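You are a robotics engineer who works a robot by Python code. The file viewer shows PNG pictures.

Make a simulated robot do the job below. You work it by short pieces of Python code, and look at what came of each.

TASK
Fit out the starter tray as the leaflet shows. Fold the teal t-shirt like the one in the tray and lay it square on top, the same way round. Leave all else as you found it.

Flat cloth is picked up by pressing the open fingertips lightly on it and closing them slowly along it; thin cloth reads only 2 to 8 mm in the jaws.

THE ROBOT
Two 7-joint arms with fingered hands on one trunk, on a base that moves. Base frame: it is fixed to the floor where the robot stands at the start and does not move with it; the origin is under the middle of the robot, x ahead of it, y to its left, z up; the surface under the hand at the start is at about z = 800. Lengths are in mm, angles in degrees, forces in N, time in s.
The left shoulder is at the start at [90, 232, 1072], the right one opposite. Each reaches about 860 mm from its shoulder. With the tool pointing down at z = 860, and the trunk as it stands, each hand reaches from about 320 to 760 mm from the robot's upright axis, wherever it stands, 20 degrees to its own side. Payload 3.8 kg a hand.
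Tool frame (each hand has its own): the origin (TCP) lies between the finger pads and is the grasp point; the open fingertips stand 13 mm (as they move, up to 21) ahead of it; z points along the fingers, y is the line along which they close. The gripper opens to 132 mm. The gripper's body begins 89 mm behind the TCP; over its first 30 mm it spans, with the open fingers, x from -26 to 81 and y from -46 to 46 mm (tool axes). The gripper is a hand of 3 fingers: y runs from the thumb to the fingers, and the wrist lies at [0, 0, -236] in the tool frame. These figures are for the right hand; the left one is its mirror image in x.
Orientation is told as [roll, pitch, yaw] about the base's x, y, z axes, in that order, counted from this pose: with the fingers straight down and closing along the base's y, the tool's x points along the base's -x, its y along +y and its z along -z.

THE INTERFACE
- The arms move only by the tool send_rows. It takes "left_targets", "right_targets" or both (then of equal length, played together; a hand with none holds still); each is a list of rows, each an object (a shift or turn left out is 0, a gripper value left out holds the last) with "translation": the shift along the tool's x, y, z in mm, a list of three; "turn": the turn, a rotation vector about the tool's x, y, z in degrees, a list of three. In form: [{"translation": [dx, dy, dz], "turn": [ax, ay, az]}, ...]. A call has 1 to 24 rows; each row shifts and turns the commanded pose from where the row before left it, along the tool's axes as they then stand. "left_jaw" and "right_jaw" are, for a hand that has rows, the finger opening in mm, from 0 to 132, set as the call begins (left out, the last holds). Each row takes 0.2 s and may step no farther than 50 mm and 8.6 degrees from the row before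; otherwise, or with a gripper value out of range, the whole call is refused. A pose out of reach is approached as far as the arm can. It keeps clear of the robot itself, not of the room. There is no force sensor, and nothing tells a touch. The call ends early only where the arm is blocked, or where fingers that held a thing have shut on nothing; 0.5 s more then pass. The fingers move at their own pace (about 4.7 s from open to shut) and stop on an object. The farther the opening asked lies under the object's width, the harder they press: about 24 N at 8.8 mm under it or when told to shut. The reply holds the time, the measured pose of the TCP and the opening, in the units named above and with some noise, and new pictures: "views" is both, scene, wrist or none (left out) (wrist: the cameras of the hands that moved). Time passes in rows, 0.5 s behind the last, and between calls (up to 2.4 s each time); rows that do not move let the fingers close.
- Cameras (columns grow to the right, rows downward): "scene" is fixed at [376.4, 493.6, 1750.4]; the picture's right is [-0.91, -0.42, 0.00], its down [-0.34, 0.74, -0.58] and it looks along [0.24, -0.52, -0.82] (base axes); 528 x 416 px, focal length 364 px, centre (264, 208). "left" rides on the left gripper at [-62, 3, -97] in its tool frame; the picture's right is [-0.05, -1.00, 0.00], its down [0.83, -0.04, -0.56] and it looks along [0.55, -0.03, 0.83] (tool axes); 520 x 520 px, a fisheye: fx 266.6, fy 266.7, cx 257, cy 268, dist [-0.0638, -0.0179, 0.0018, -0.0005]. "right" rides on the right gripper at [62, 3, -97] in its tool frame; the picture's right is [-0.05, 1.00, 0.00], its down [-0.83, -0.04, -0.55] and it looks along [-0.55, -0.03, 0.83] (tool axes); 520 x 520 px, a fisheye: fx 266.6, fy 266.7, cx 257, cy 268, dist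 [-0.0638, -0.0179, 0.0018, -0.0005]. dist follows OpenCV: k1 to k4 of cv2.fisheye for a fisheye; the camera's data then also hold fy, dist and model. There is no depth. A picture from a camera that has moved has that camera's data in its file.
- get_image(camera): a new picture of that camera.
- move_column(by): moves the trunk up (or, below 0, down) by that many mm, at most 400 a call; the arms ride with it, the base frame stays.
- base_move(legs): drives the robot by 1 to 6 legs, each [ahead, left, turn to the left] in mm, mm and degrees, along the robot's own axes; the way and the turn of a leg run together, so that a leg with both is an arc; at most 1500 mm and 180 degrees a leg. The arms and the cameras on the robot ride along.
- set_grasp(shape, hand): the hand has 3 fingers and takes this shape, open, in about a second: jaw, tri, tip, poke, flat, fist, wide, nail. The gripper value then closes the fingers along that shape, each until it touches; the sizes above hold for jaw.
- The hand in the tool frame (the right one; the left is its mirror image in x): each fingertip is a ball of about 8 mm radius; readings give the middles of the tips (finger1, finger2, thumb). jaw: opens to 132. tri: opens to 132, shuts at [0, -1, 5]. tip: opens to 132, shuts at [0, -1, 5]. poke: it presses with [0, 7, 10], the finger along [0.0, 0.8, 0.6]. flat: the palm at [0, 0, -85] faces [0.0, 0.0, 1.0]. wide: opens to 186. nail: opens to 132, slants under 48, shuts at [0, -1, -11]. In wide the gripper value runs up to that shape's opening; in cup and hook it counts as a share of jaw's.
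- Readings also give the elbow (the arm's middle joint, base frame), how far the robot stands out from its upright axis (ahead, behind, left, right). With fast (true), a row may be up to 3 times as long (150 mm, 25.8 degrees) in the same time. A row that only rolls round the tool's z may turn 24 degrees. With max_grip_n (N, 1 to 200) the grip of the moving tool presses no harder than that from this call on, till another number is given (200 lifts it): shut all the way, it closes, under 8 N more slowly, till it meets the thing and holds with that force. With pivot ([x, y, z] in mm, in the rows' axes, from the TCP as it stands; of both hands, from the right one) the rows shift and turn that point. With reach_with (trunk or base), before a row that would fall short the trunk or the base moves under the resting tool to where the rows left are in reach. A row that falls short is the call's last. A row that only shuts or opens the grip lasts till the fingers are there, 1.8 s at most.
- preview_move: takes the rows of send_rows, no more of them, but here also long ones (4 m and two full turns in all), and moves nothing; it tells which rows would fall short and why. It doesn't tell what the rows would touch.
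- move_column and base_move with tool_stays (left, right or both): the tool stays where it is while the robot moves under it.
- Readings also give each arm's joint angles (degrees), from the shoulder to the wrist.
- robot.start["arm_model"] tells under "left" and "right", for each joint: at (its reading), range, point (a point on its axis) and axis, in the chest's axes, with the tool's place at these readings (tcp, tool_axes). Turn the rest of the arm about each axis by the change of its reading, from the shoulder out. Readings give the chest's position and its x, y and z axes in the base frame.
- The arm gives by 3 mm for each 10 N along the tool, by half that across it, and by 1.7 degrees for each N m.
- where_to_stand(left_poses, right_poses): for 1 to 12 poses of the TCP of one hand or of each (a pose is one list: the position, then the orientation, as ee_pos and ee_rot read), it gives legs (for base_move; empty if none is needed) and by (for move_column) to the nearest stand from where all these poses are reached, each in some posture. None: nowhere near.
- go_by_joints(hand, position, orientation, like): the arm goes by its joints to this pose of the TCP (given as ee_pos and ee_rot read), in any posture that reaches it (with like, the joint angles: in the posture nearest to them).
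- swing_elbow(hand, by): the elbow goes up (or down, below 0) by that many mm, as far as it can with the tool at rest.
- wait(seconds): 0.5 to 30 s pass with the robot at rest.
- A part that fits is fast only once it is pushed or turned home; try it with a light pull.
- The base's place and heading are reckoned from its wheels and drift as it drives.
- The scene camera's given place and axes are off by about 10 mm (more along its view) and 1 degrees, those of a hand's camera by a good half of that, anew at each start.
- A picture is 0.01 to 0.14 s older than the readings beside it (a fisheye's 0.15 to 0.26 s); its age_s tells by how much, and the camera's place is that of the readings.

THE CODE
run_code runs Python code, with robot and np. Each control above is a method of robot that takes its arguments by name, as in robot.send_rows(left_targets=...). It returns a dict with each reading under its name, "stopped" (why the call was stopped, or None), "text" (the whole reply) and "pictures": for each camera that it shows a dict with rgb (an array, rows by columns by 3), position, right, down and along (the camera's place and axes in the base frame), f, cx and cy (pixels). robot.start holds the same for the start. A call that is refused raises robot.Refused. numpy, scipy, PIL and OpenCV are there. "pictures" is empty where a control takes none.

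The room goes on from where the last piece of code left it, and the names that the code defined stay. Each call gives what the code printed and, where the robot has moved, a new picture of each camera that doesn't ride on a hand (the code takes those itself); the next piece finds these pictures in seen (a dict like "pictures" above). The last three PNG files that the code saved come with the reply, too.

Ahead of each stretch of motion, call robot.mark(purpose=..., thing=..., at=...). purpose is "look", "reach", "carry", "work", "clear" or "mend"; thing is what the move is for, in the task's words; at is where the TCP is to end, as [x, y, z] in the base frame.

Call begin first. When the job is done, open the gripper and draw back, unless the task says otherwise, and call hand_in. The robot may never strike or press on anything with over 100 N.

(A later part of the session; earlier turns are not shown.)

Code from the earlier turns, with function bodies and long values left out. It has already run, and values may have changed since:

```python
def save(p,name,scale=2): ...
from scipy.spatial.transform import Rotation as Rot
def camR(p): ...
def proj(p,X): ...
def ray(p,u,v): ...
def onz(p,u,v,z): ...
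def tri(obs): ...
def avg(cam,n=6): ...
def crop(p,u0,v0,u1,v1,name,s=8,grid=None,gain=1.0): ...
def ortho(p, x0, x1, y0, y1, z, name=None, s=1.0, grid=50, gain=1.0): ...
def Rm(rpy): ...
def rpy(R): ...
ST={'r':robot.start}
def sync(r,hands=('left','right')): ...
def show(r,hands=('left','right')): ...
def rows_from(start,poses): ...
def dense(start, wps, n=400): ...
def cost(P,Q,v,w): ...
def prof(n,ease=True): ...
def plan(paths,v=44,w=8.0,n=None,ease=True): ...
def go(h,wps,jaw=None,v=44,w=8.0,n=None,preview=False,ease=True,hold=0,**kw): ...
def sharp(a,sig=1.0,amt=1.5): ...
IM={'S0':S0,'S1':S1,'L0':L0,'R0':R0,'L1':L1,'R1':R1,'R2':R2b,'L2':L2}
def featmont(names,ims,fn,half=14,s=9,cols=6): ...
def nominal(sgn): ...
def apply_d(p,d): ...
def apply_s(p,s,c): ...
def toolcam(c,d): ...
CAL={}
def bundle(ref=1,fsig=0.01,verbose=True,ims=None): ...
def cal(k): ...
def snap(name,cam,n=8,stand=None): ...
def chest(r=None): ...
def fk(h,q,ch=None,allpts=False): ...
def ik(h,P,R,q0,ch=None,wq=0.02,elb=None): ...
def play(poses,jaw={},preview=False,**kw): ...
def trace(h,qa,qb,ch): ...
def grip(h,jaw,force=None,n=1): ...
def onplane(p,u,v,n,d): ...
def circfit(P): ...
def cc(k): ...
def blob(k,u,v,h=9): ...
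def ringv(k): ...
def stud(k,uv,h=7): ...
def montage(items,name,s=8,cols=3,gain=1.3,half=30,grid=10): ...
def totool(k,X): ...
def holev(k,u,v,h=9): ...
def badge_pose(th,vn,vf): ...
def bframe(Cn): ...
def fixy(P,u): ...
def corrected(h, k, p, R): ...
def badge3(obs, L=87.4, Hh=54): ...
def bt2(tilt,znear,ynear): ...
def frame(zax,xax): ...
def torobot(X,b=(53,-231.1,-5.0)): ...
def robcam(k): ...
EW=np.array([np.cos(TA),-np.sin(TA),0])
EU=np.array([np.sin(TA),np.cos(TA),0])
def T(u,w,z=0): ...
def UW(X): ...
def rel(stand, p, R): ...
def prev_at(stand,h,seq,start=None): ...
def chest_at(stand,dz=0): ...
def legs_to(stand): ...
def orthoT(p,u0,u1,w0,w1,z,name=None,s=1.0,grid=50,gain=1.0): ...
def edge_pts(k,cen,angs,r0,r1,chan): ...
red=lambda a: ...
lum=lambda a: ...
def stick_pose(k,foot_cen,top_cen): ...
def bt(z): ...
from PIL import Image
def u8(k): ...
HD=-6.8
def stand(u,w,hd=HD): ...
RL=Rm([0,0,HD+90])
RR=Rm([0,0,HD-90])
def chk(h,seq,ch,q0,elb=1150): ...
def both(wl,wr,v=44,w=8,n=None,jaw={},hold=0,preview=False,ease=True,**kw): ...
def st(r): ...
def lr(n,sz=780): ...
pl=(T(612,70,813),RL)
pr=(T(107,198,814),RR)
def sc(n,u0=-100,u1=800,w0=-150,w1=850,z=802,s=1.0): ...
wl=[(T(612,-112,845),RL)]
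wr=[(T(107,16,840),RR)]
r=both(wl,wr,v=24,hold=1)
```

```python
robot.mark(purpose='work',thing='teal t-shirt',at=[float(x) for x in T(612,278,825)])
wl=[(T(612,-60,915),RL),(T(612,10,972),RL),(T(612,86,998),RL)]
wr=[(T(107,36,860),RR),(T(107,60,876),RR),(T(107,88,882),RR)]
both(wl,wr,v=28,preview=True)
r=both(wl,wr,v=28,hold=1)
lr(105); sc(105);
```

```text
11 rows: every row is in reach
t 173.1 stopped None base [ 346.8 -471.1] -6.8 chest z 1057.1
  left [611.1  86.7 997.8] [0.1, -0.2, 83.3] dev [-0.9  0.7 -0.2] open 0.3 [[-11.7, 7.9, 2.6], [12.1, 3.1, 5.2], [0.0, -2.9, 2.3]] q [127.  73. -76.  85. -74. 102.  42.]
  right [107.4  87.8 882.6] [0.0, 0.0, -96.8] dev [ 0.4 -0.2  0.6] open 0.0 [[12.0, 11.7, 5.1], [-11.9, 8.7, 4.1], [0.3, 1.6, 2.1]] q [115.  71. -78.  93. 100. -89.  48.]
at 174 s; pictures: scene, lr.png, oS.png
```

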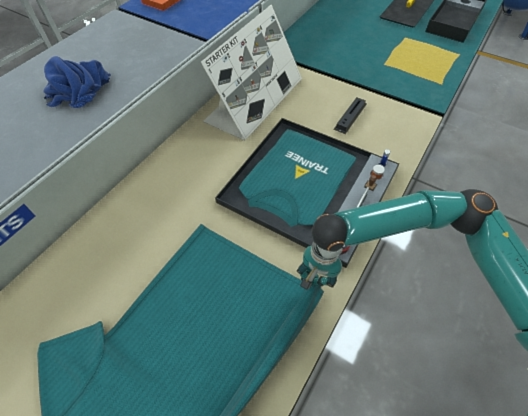

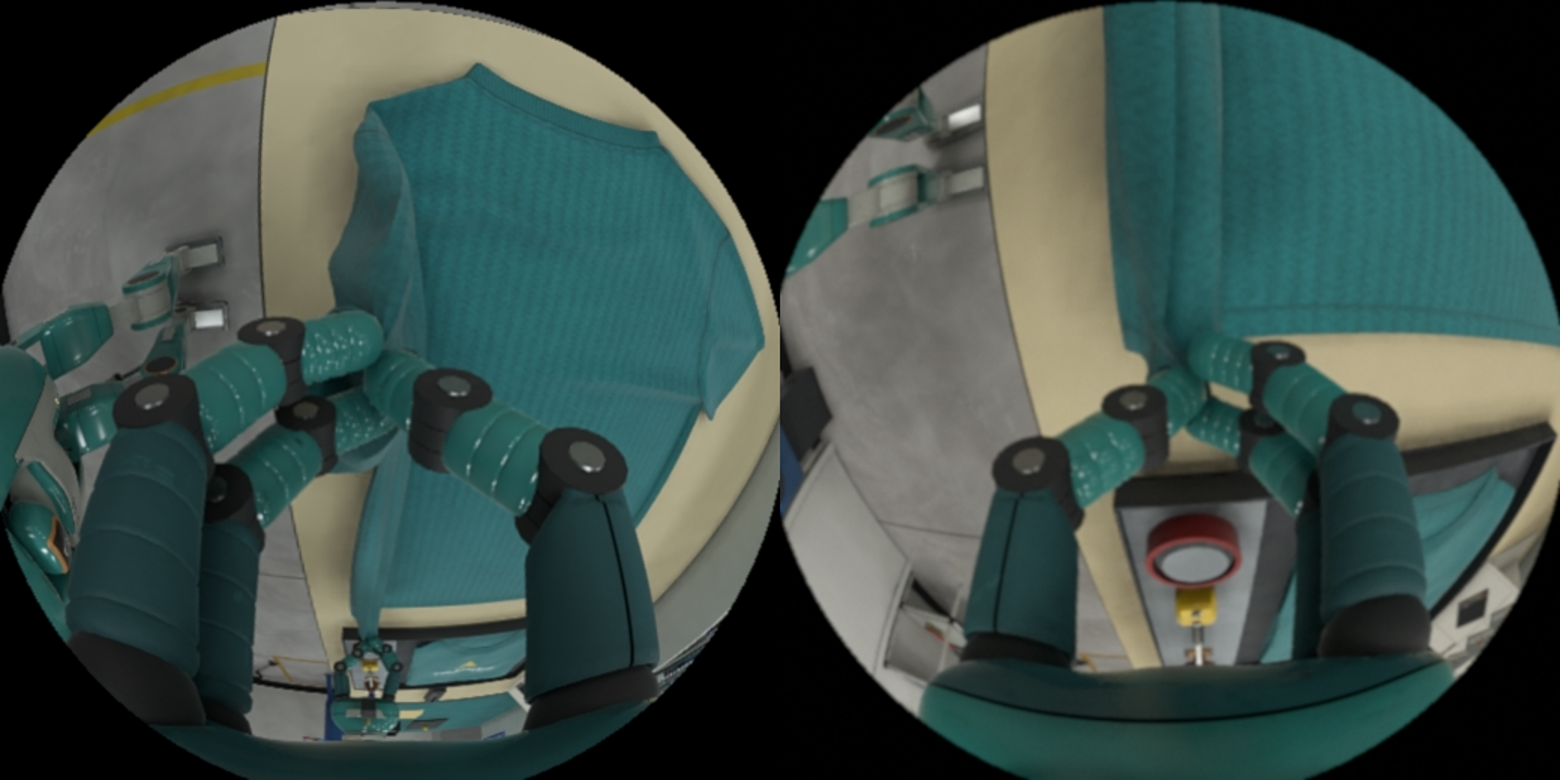

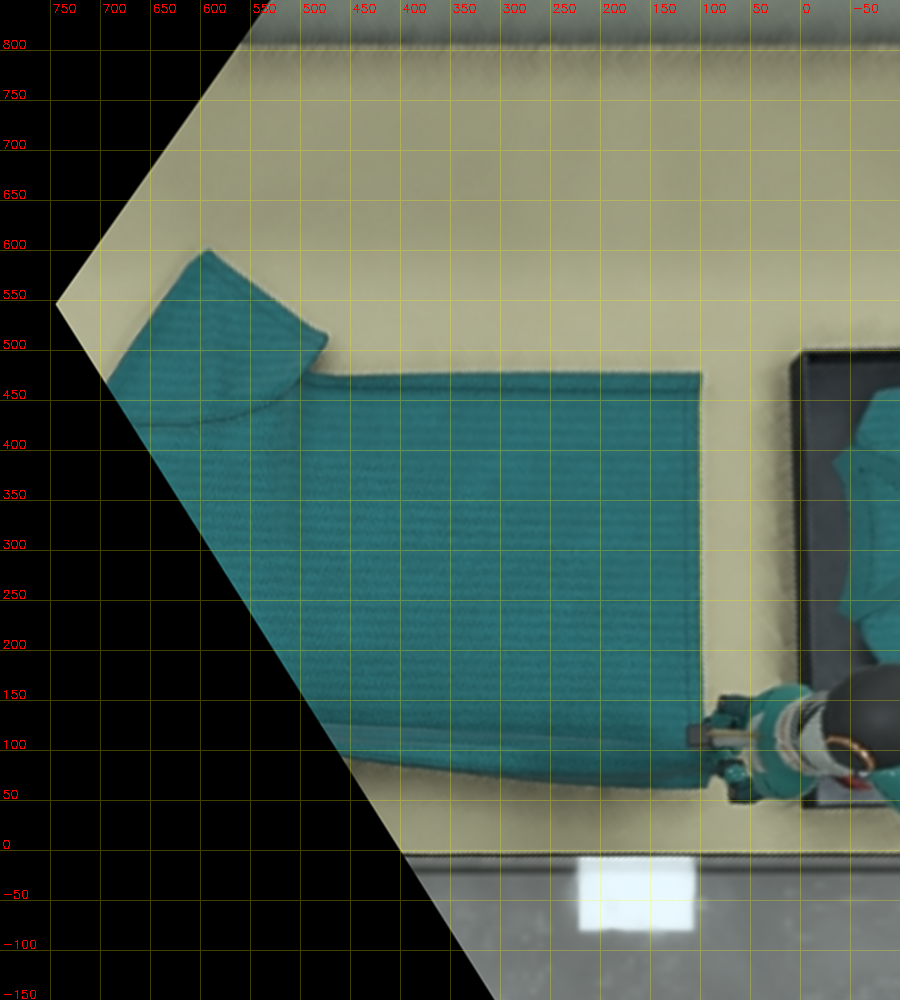

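```python
orthoT(cc('L105'),350,850,-20,620,803,'oL.png',s=1.6,gain=1.3)
orthoT(cc('R105'),30,400,-20,330,803,'oR.png',s=2.5,gain=1.3)
Image.fromarray(np.clip(IM['L105']['rgb']*1.4,0,255).astype('uint8')[20:460,160:420]).resize((780,1320),Image.BICUBIC).save('l.png')
```

```text
at 174 s; pictures: oL.png, oR.png, l.png
```

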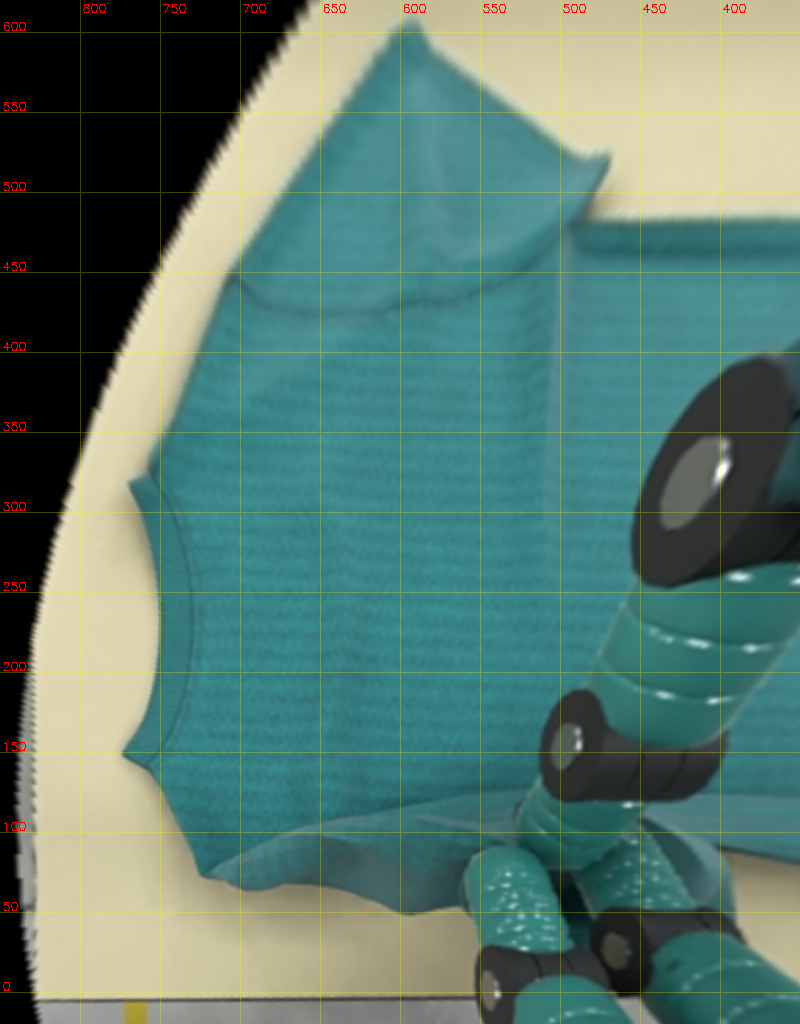

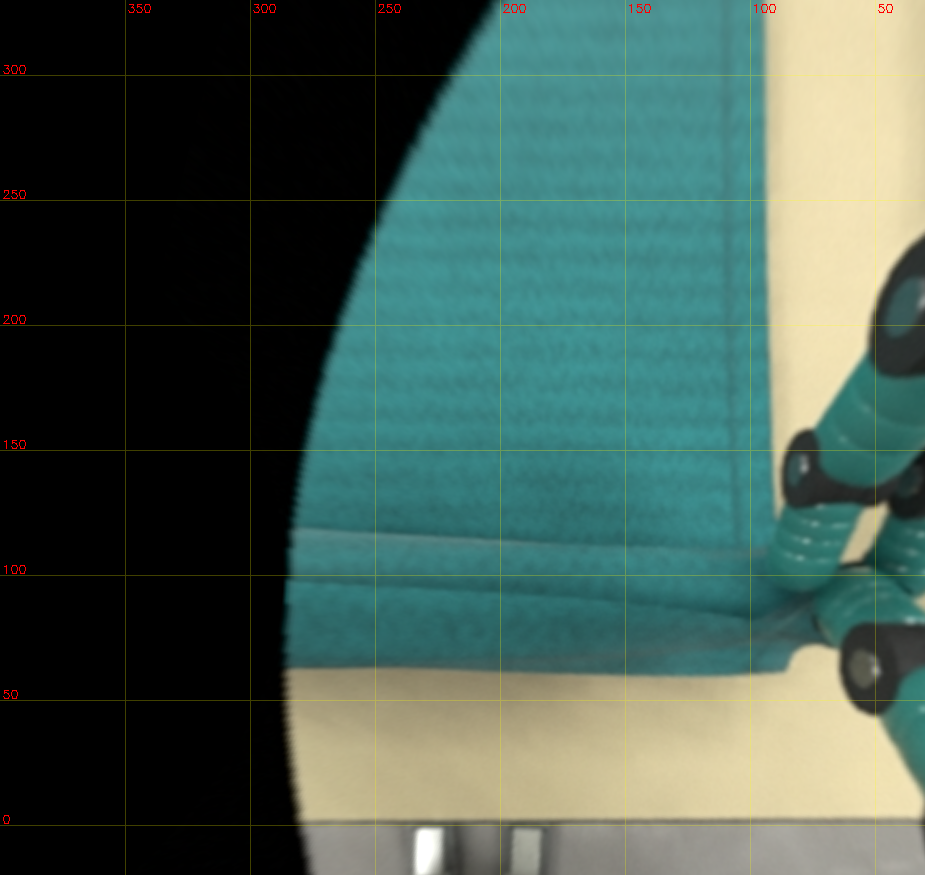

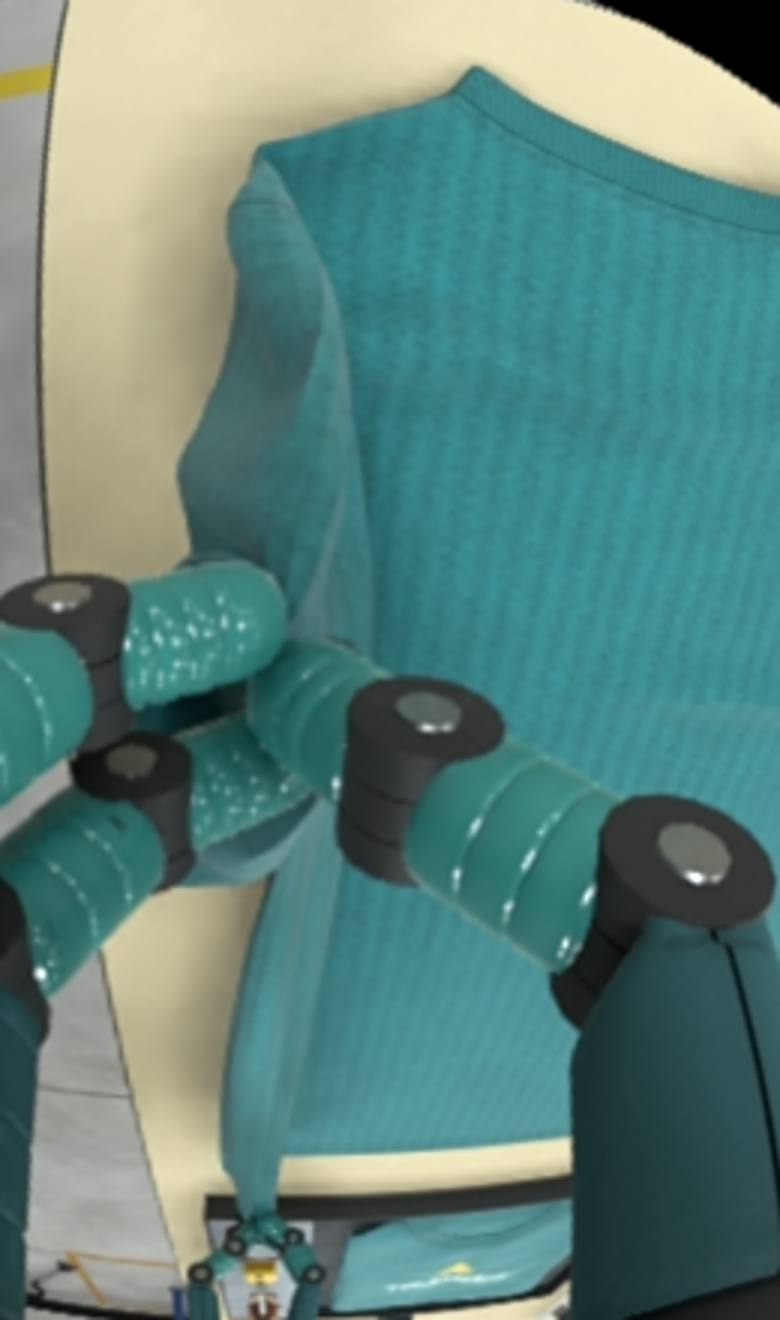

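```python
def tilt(R,deg,axis):
    # rotate R about a table axis ('u' or 'w') by deg
    ax=np.r_[EU[:2],0] if axis=='u' else np.r_[EW[:2],0]
    return Rot.from_rotvec(np.radians(deg)*ax/np.linalg.norm(ax)).as_matrix()@R
print(tilt(RL,15,'u')[:,2], EW, EU)
r=robot.base_move(legs=[[150,0,0]],tool_stays='both'); ST['r']=r; sync(r); st(r)
wl=[(T(610,170,950),tilt(RL,5,'u')),(T(610,240,885),tilt(RL,12,'u')),(T(610,283,836),tilt(RL,15,'u'))]
wr=[(T(112,125,872),tilt(RR,5,'u')),(T(114,160,852),tilt(RR,12,'u')),(T(116,184,830),tilt(RR,15,'u'))]
print(both(wl,wr,v=24,preview=True)['text'][:200])
```

```text
[-0.25699838  0.0306452  -0.96592583] [ 0.99296551 -0.11840397  0.        ] [0.11840397 0.99296551 0.        ]
t 178.0 stopped None base [ 349.6 -322.8] -6.6 chest z 1057.9
  left [612.5  84.8 997.8] [0.2, 0.0, 82.9] dev [0. 0. 0.] open 0.3 [[-11.7, 7.9, 2.6], [12.1, 3.1, 5.2], [0.0, -2.9, 2.3]] q [128.  92. -72. 120. -64. 100.  59.]
  right [107.4  86.7 882.4] [-0.1, 0.1, -96.8] dev [0. 0. 0.] open 0.0 [[12.0, 11.7, 5.1], [-11.9, 8.7, 4.1], [0.3, 1.6, 2.1]] q [114.  88. -76. 128. 103. -86.  66.]
12 rows: every row is in reach
every row is in reach
left fingertips at the last pose, as now bent (base frame): [[669.0, 585.0, 836.0], [670.0, 561.0, 832.0], [678.0, 572.0, 833.0]]
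right fingertips at the last pose, as now bent (
at 179 s; pictures: scene
```

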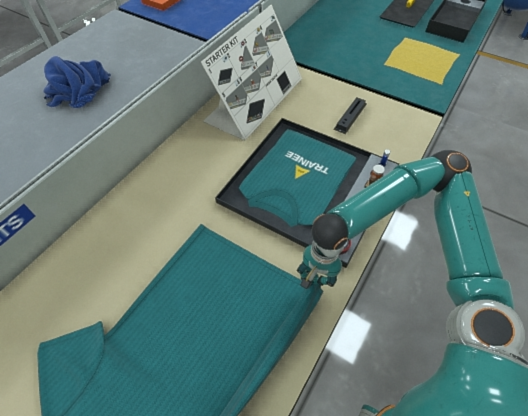

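```python
r=both(wl,wr,v=24,hold=1)
lr(106); sc(106);
orthoT(cc('L106'),350,850,-20,620,805,'oL.png',s=1.6,gain=1.3)
```

```text
t 184.9 stopped None base [ 349.6 -322.8] -6.6 chest z 1058.3
  left [609.9 282.8 836.2] [14.8, 0.1, 83.0] dev [-0.1 -0.2  0.2] open 0.3 [[-11.7, 7.9, 2.6], [10.8, 1.7, 5.5], [0.0, -2.9, 2.3]] q [113.  54. -83.  56. -75.  99.  26.]
  right [116.4 183.6 829.8] [-14.9, -0.1, -97.0] dev [ 0.4 -0.4 -0.2] open 0.0 [[12.0, 11.7, 5.1], [-11.9, 8.7, 4.1], [0.3, 1.6, 2.1]] q [109.  68. -79.  91. 106. -94.  48.]
at 192 s; pictures: scene, lr.png, oS.png, oL.png
```

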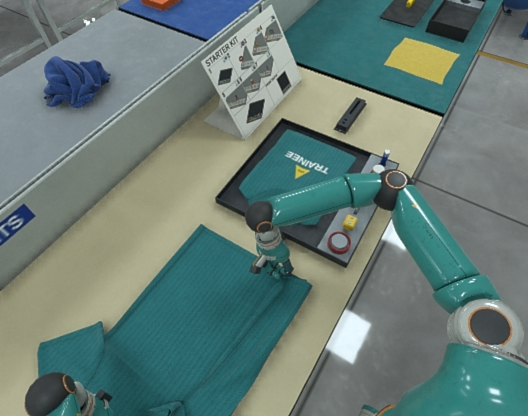

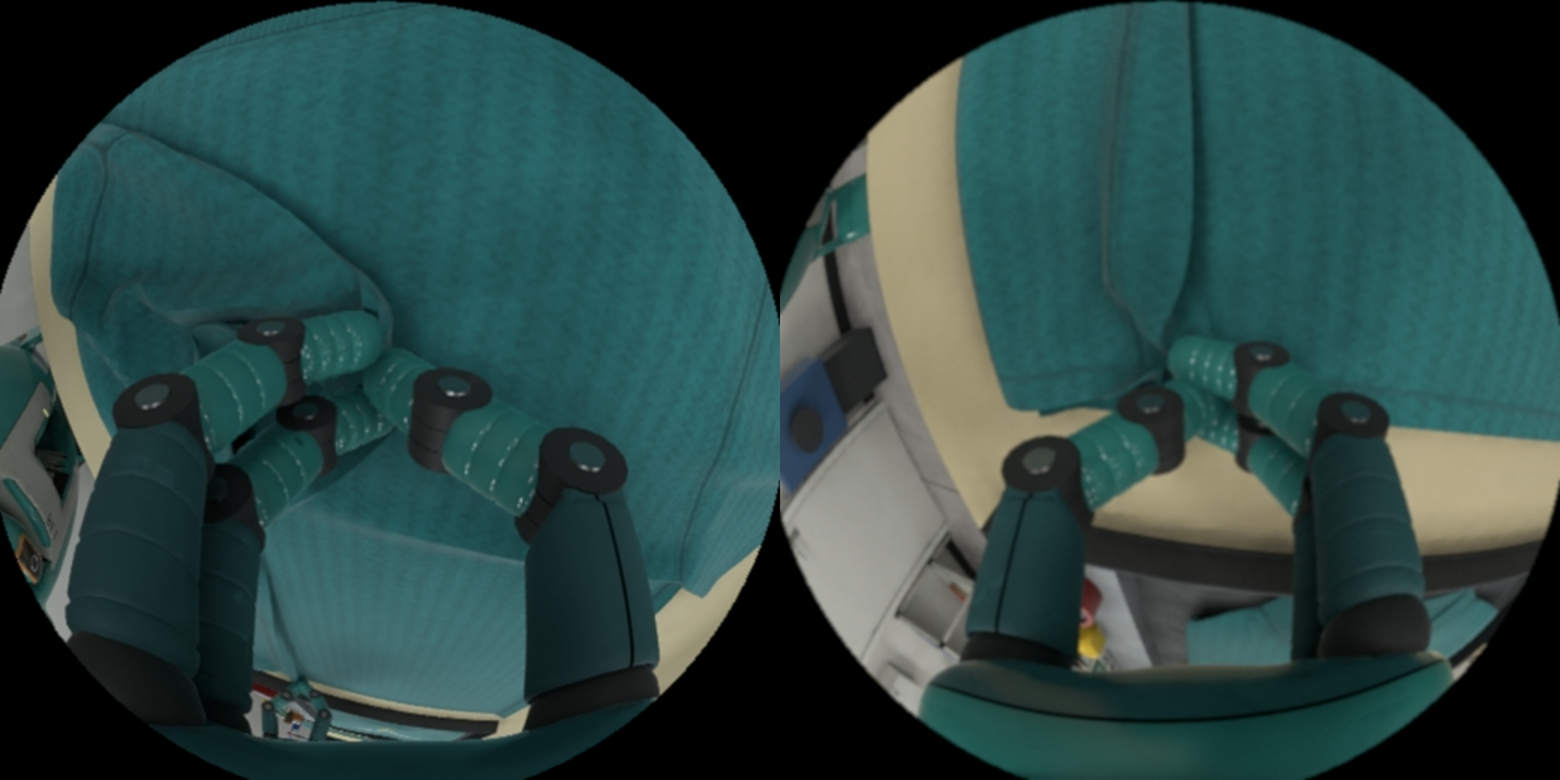

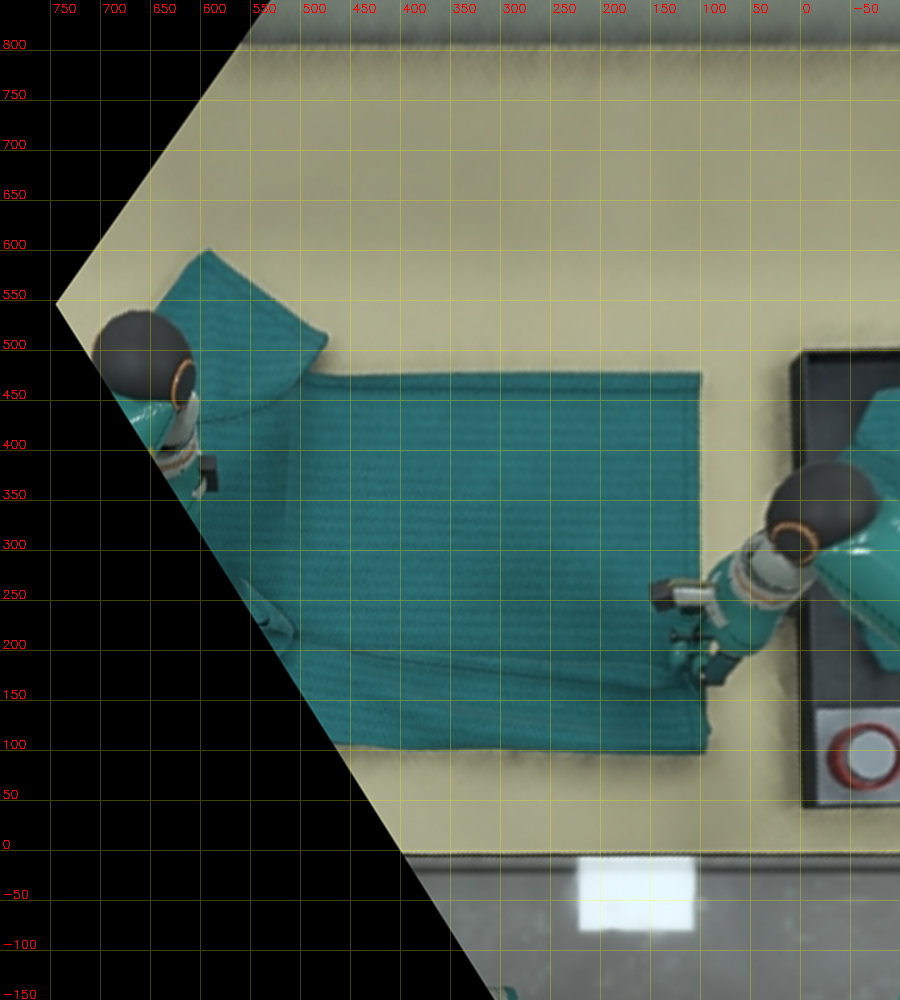

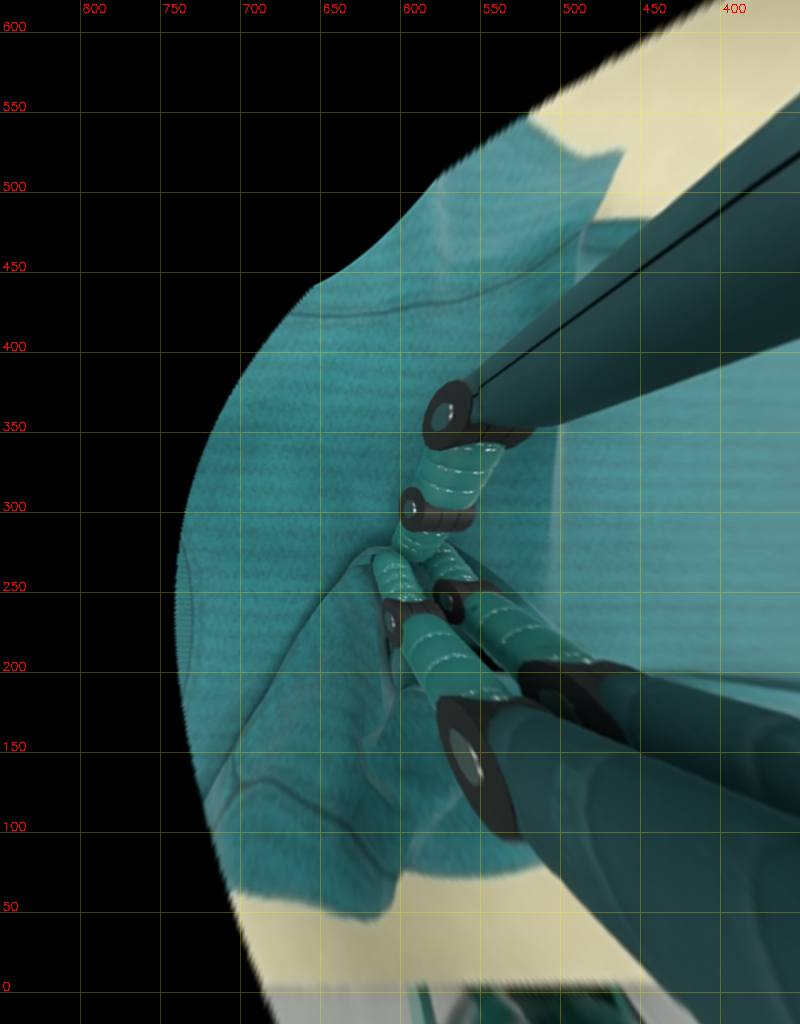

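```python
RLt,RRt=tilt(RL,15,'u'),tilt(RR,15,'u')
r=both([(T(596,298,826),RLt)],[(T(116,187,825),RRt)],v=10)
robot.mark(purpose='clear',thing='teal t-shirt',at=[float(x) for x in T(596,330,900)])
pl=[(T(596,298+d,826+z),RLt) for d,z in ((0,0),(0,0),(2,0),(6,1),(12,3),(18,6))]
pr=[(T(116,187+d,825+z),RRt) for d,z in ((0,0),(0,0),(2,0),(6,1),(12,3),(18,6))]
r=play({'left':pl,'right':pr},jaw={'left':44,'right':44}); st(r)
lr(107)
```

```text
t 192.9 stopped None base [ 349.7 -322.7] -6.6 chest z 1058.3
  left [595.5 298.  825.7] [14.8, 0.1, 83.0] dev [-0.5 -0.  -0.3] open 0.3 [[-11.7, 7.9, 2.6], [10.8, 1.7, 5.5], [0.0, -2.9, 2.3]] q [113.  49. -83.  48. -76.  99.  23.]
  right [116.5 187.1 824.9] [-14.9, -0.1, -97.0] dev [ 0.5  0.1 -0.1] open 0.0 [[11.8, 5.5, 2.4], [-12.4, 9.6, 6.3], [-0.5, 5.8, 0.7]] q [109.  67. -79.  90. 106. -93.  48.]
t 195.5 stopped None base [ 349.7 -322.7] -6.6 chest z 1057.8
  left [596.1 315.9 831.6] [14.8, 0.1, 83.0] dev [ 0.1 -0.1 -0.4] open 45.0 [[-11.9, 29.9, 4.6], [11.4, 29.9, 4.6], [-0.4, -32.3, 4.3]] q [115.  44. -84.  36. -77. 101.  17.]
  right [116.  205.9 830.6] [-14.8, -0.1, -97.0] dev [-0.   0.9 -0.4] open 44.4 [[11.7, 28.0, 5.3], [-11.6, 30.5, 4.8], [0.4, -30.2, 4.9]] q [111.  65. -80.  85. 106. -94.  44.]
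at 196 s; pictures: scene, lr.png
```

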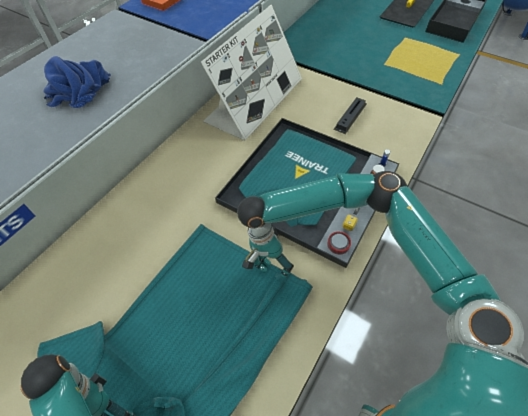

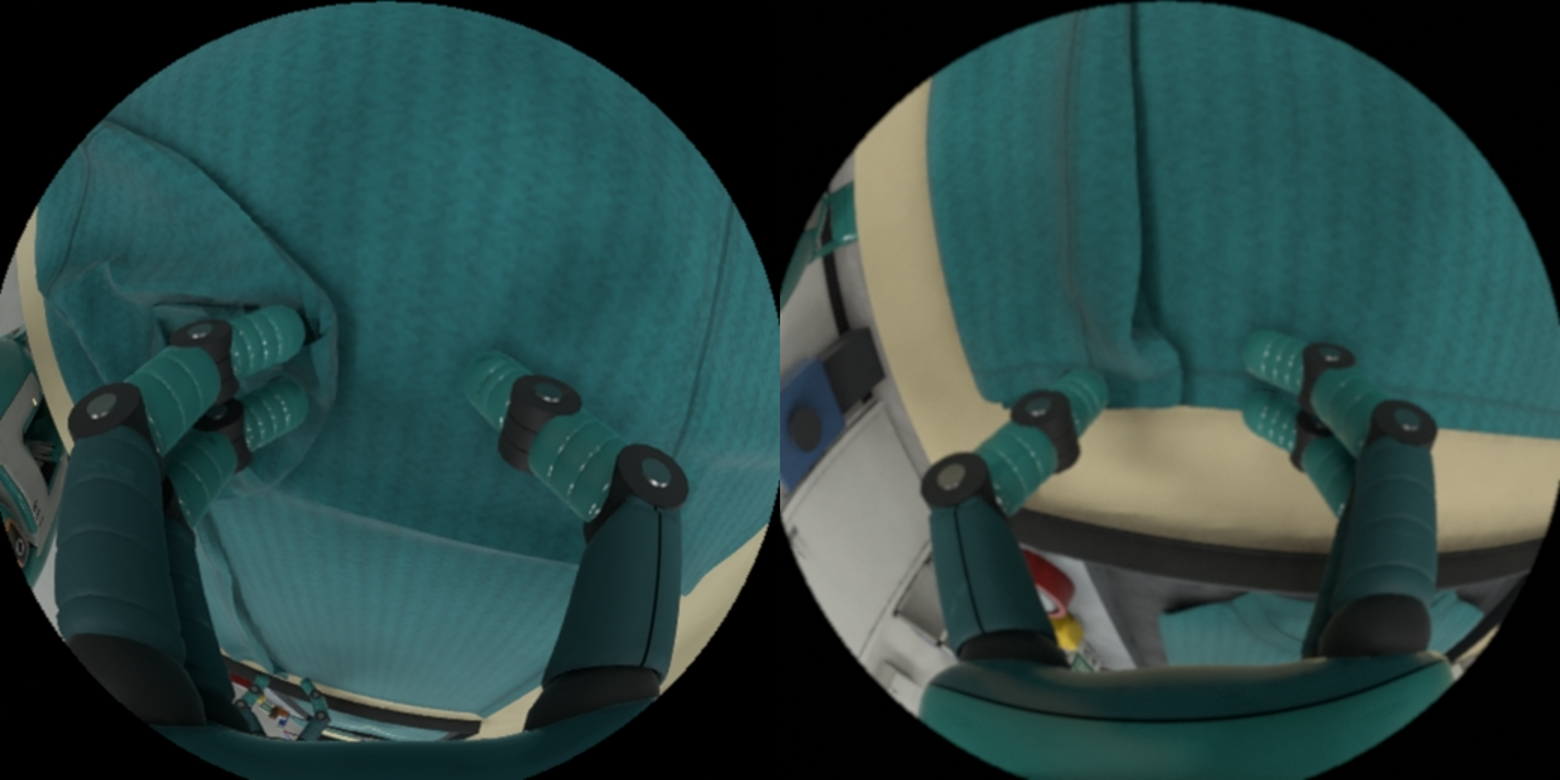

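```python
robot.mark(purpose='reach',thing='teal t-shirt',at=[float(x) for x in T(600,545,816)])
wl=[(T(597,328,880),tilt(RL,10,'u')),(T(600,365,975),RL)]
wr=[(T(117,225,880),tilt(RR,10,'u')),(T(120,295,950),RR)]
both(wl,wr,v=36,preview=True)
r=both(wl,wr,v=36,hold=1)
lr(108); sc(108);
orthoT(cc('L108'),350,850,-20,640,805,'oL.png',s=1.6,gain=1.3)
```

```text
6 rows: every row is in reach
t 197.1 stopped None base [ 349.7 -322.7] -6.6 chest z 1058.4
  left [599.9 365.1 975.4] [0.0, 0.2, 83.1] dev [-0.1  0.1  0.4] open 45.0 [[-11.9, 29.9, 4.6], [11.4, 29.9, 4.6], [-0.4, -32.3, 4.3]] q [128.  44. -82.  30. -81. 101.  14.]
  right [120.3 295.3 949.5] [-0.3, 0.2, -97.0] dev [ 0.3  0.3 -0.5] open 44.4 [[11.7, 28.0, 5.3], [-11.6, 30.5, 4.8], [0.4, -30.2, 4.9]] q [123.  61. -78.  70. 101. -98.  38.]
at 197 s; pictures: scene, lr.png, oS.png, oL.png
```

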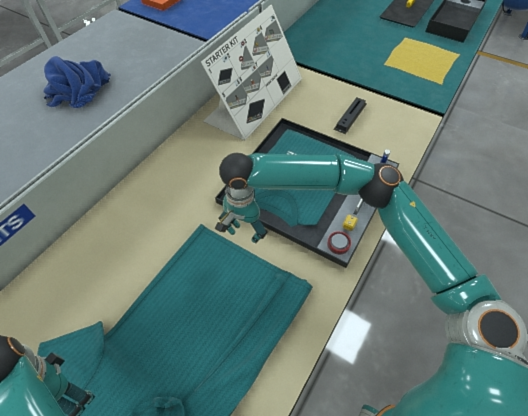

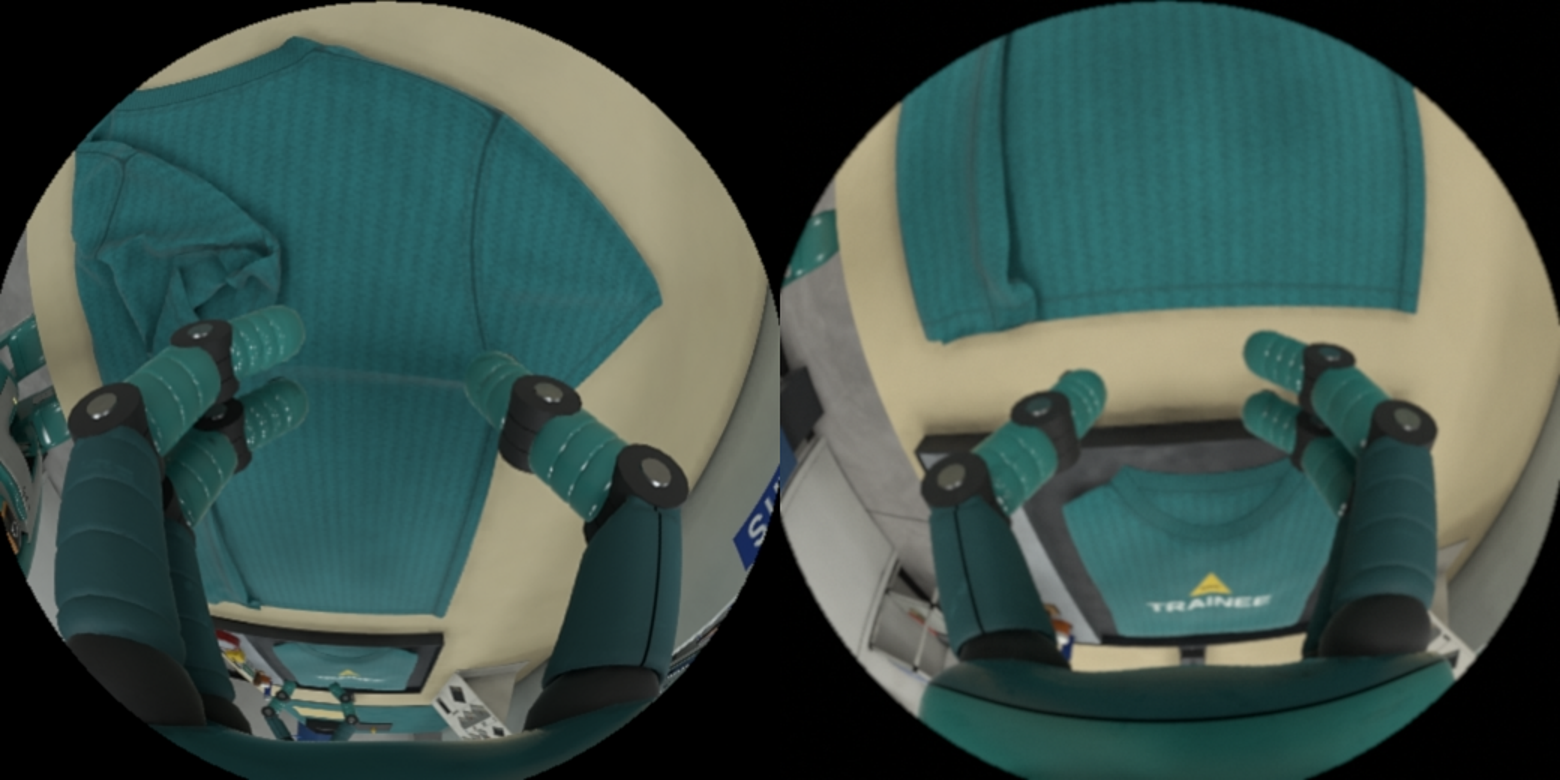

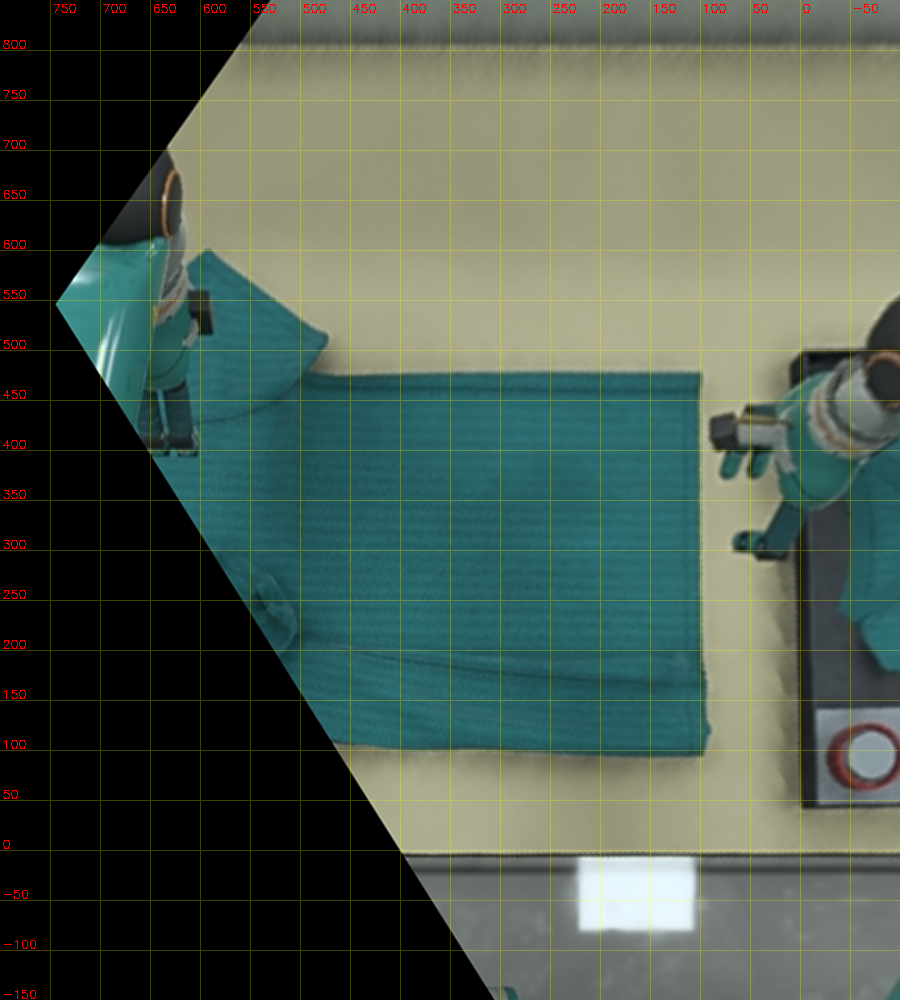

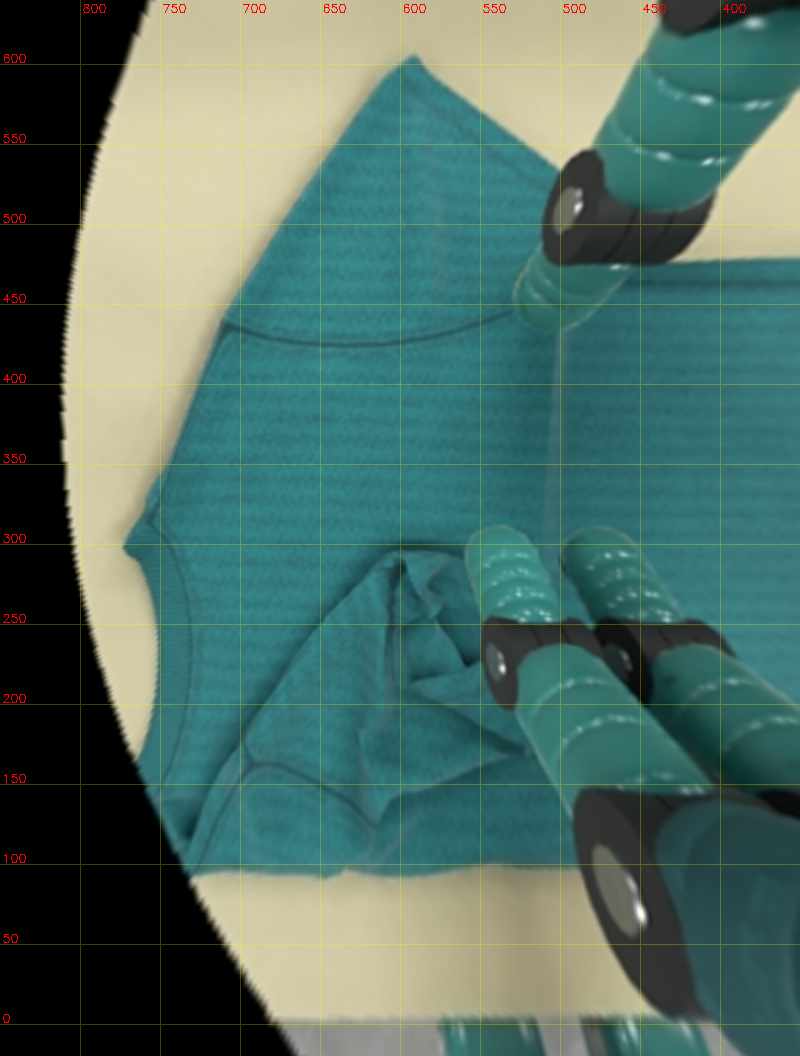

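```python
r=robot.base_move(legs=[[157,0,0]]); ST['r']=r; sync(r); st(r)
def RT(psi): return Rm([0,0,HD+psi])
def tiltdir(R,deg,d):
    # lean the tool so its fingers point toward table direction d=(u,w)
    v=d[0]*EU+d[1]*EW; v=v/np.linalg.norm(v)
    ax=np.cross([0,0,-1.],v)
    return Rot.from_rotvec(np.radians(deg)*ax).as_matrix()@R
RLs=tiltdir(RT(145),6,(-0.574,0.819)); print(RLs[:,2],RLs[:,1])
lr(109)
orthoT(cc('L109'),450,800,350,680,805,'oL.png',s=2.5,gain=1.3)
orthoT(cc('R109'),30,330,300,600,804,'oR.png',s=2.5,gain=1.3)
both([(T(605,556,826),RLs),(T(605,556,812),RLs)],[(T(118,458,826),RR),(T(118,458,812),RR)],preview=True);
```

```text
t 198.9 stopped None base [ 344.  -170.4] -6.5 chest z 1058.3
  left [600.9 520.2 974.4] [0.0, 0.1, 83.2] dev [0. 0. 0.] open 45.0 [[-11.9, 29.9, 4.6], [11.4, 29.9, 4.6], [-0.4, -32.3, 4.3]] q [128.  44. -82.  30. -81. 101.  14.]
  right [121.  450.8 949.1] [-0.3, 0.1, -96.9] dev [0. 0. 0.] open 44.4 [[11.7, 28.0, 5.3], [-11.6, 30.5, 4.8], [0.4, -30.2, 4.9]] q [123.  61. -78.  70. 101. -98.  38.]
[ 0.07789321 -0.06970544 -0.9945219 ] [-0.66653424 -0.74547441  0.00004538]
9 rows: every row is in reach
at 199 s; pictures: scene, lr.png, oL.png, oR.png
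```

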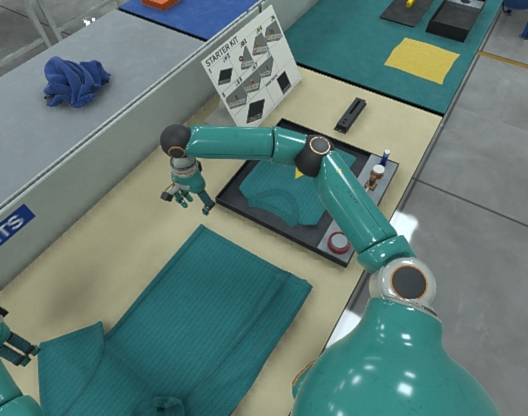

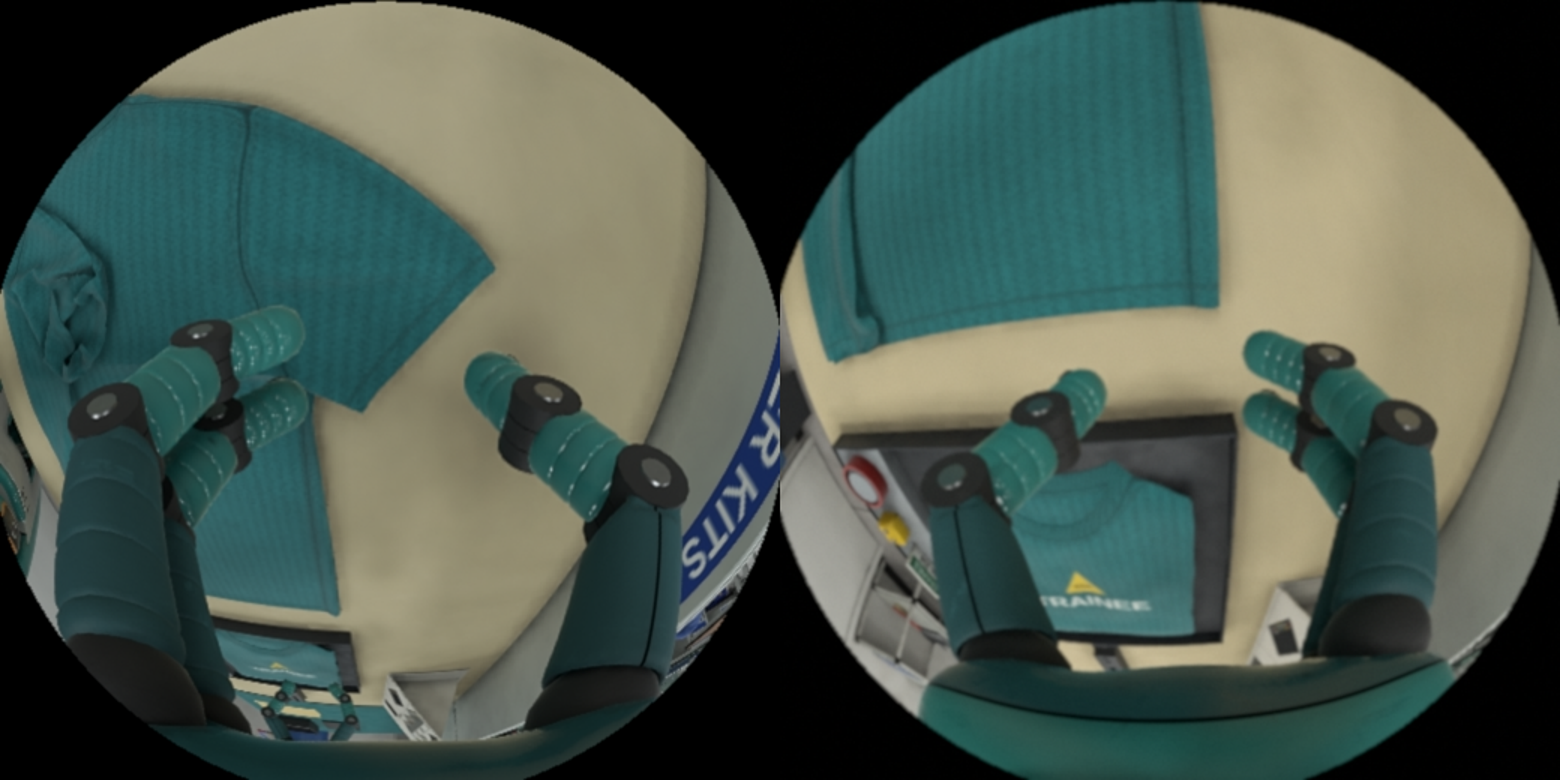

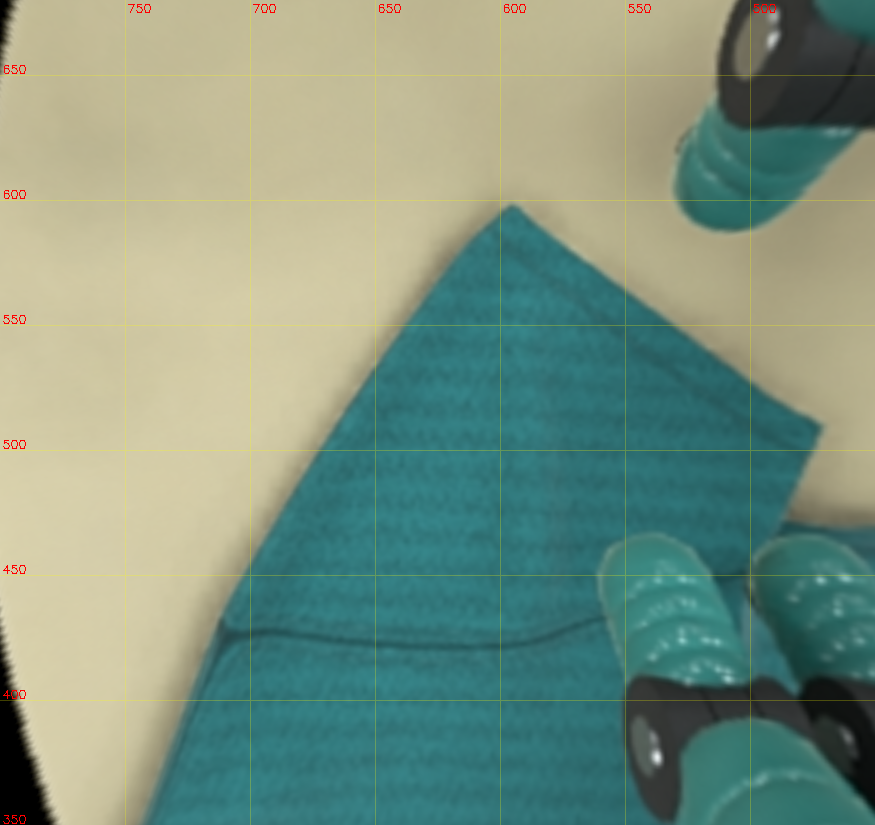

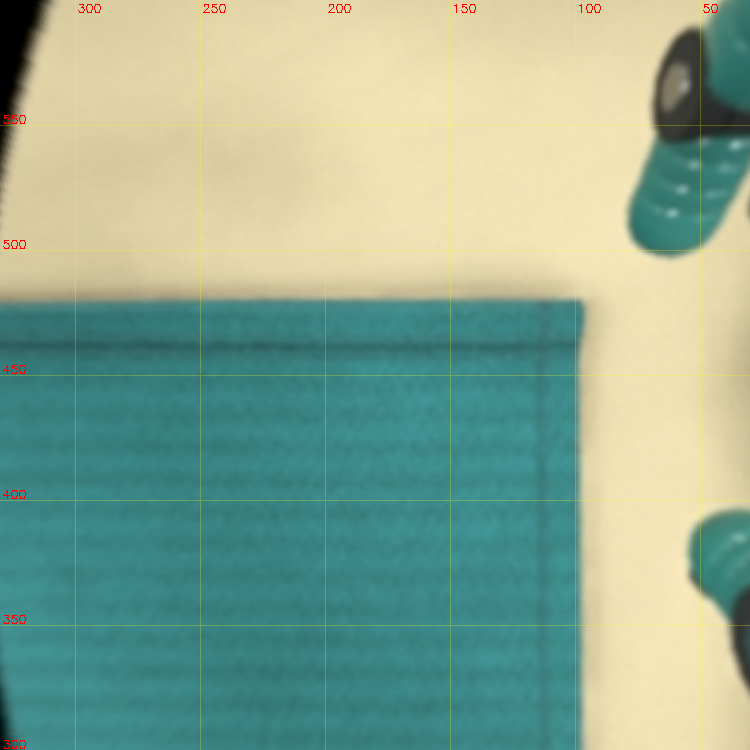

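```python
wl=[(T(608,550,870),tiltdir(RT(140),6,(-0.574,0.819))),(T(610,553,826),RLs)]; wr=[(T(124,460,826),RR)]
ps=plan({'left':wl,'right':wr},v=36,w=8)
ps['left']=list(ps['left'])+[(T(610,553,z),RLs) for z in (819,815,813,813)]
ps['right']=list(ps['right'])+[(T(124,460,z),RR) for z in (819,815,813,813)]
play(ps,preview=True)
r=play(ps); st(r)
lr(110)
```

```text
13 rows: every row is in reach
t 201.8 stopped None base [ 344.1 -170. ] -6.5 chest z 1058.1
  left [609.1 552.2 815.7] [0.2, 6.1, 138.1] dev [-0.9 -0.8  2.7] open 45.0 [[-11.9, 28.4, 4.2], [11.4, 29.9, 4.6], [-0.4, -32.3, 4.3]] q [113.  44. -82.  33. -80.  81.  68.]
  right [124.3 459.6 814.7] [-0.3, 0.1, -96.9] dev [ 0.3 -0.4  1.7] open 44.7 [[11.7, 28.0, 5.3], [-11.6, 30.5, 4.8], [0.4, -30.2, 4.9]] q [111.  58. -80.  72.  96. -84.  38.]
at 202 s; pictures: scene, lr.png
```

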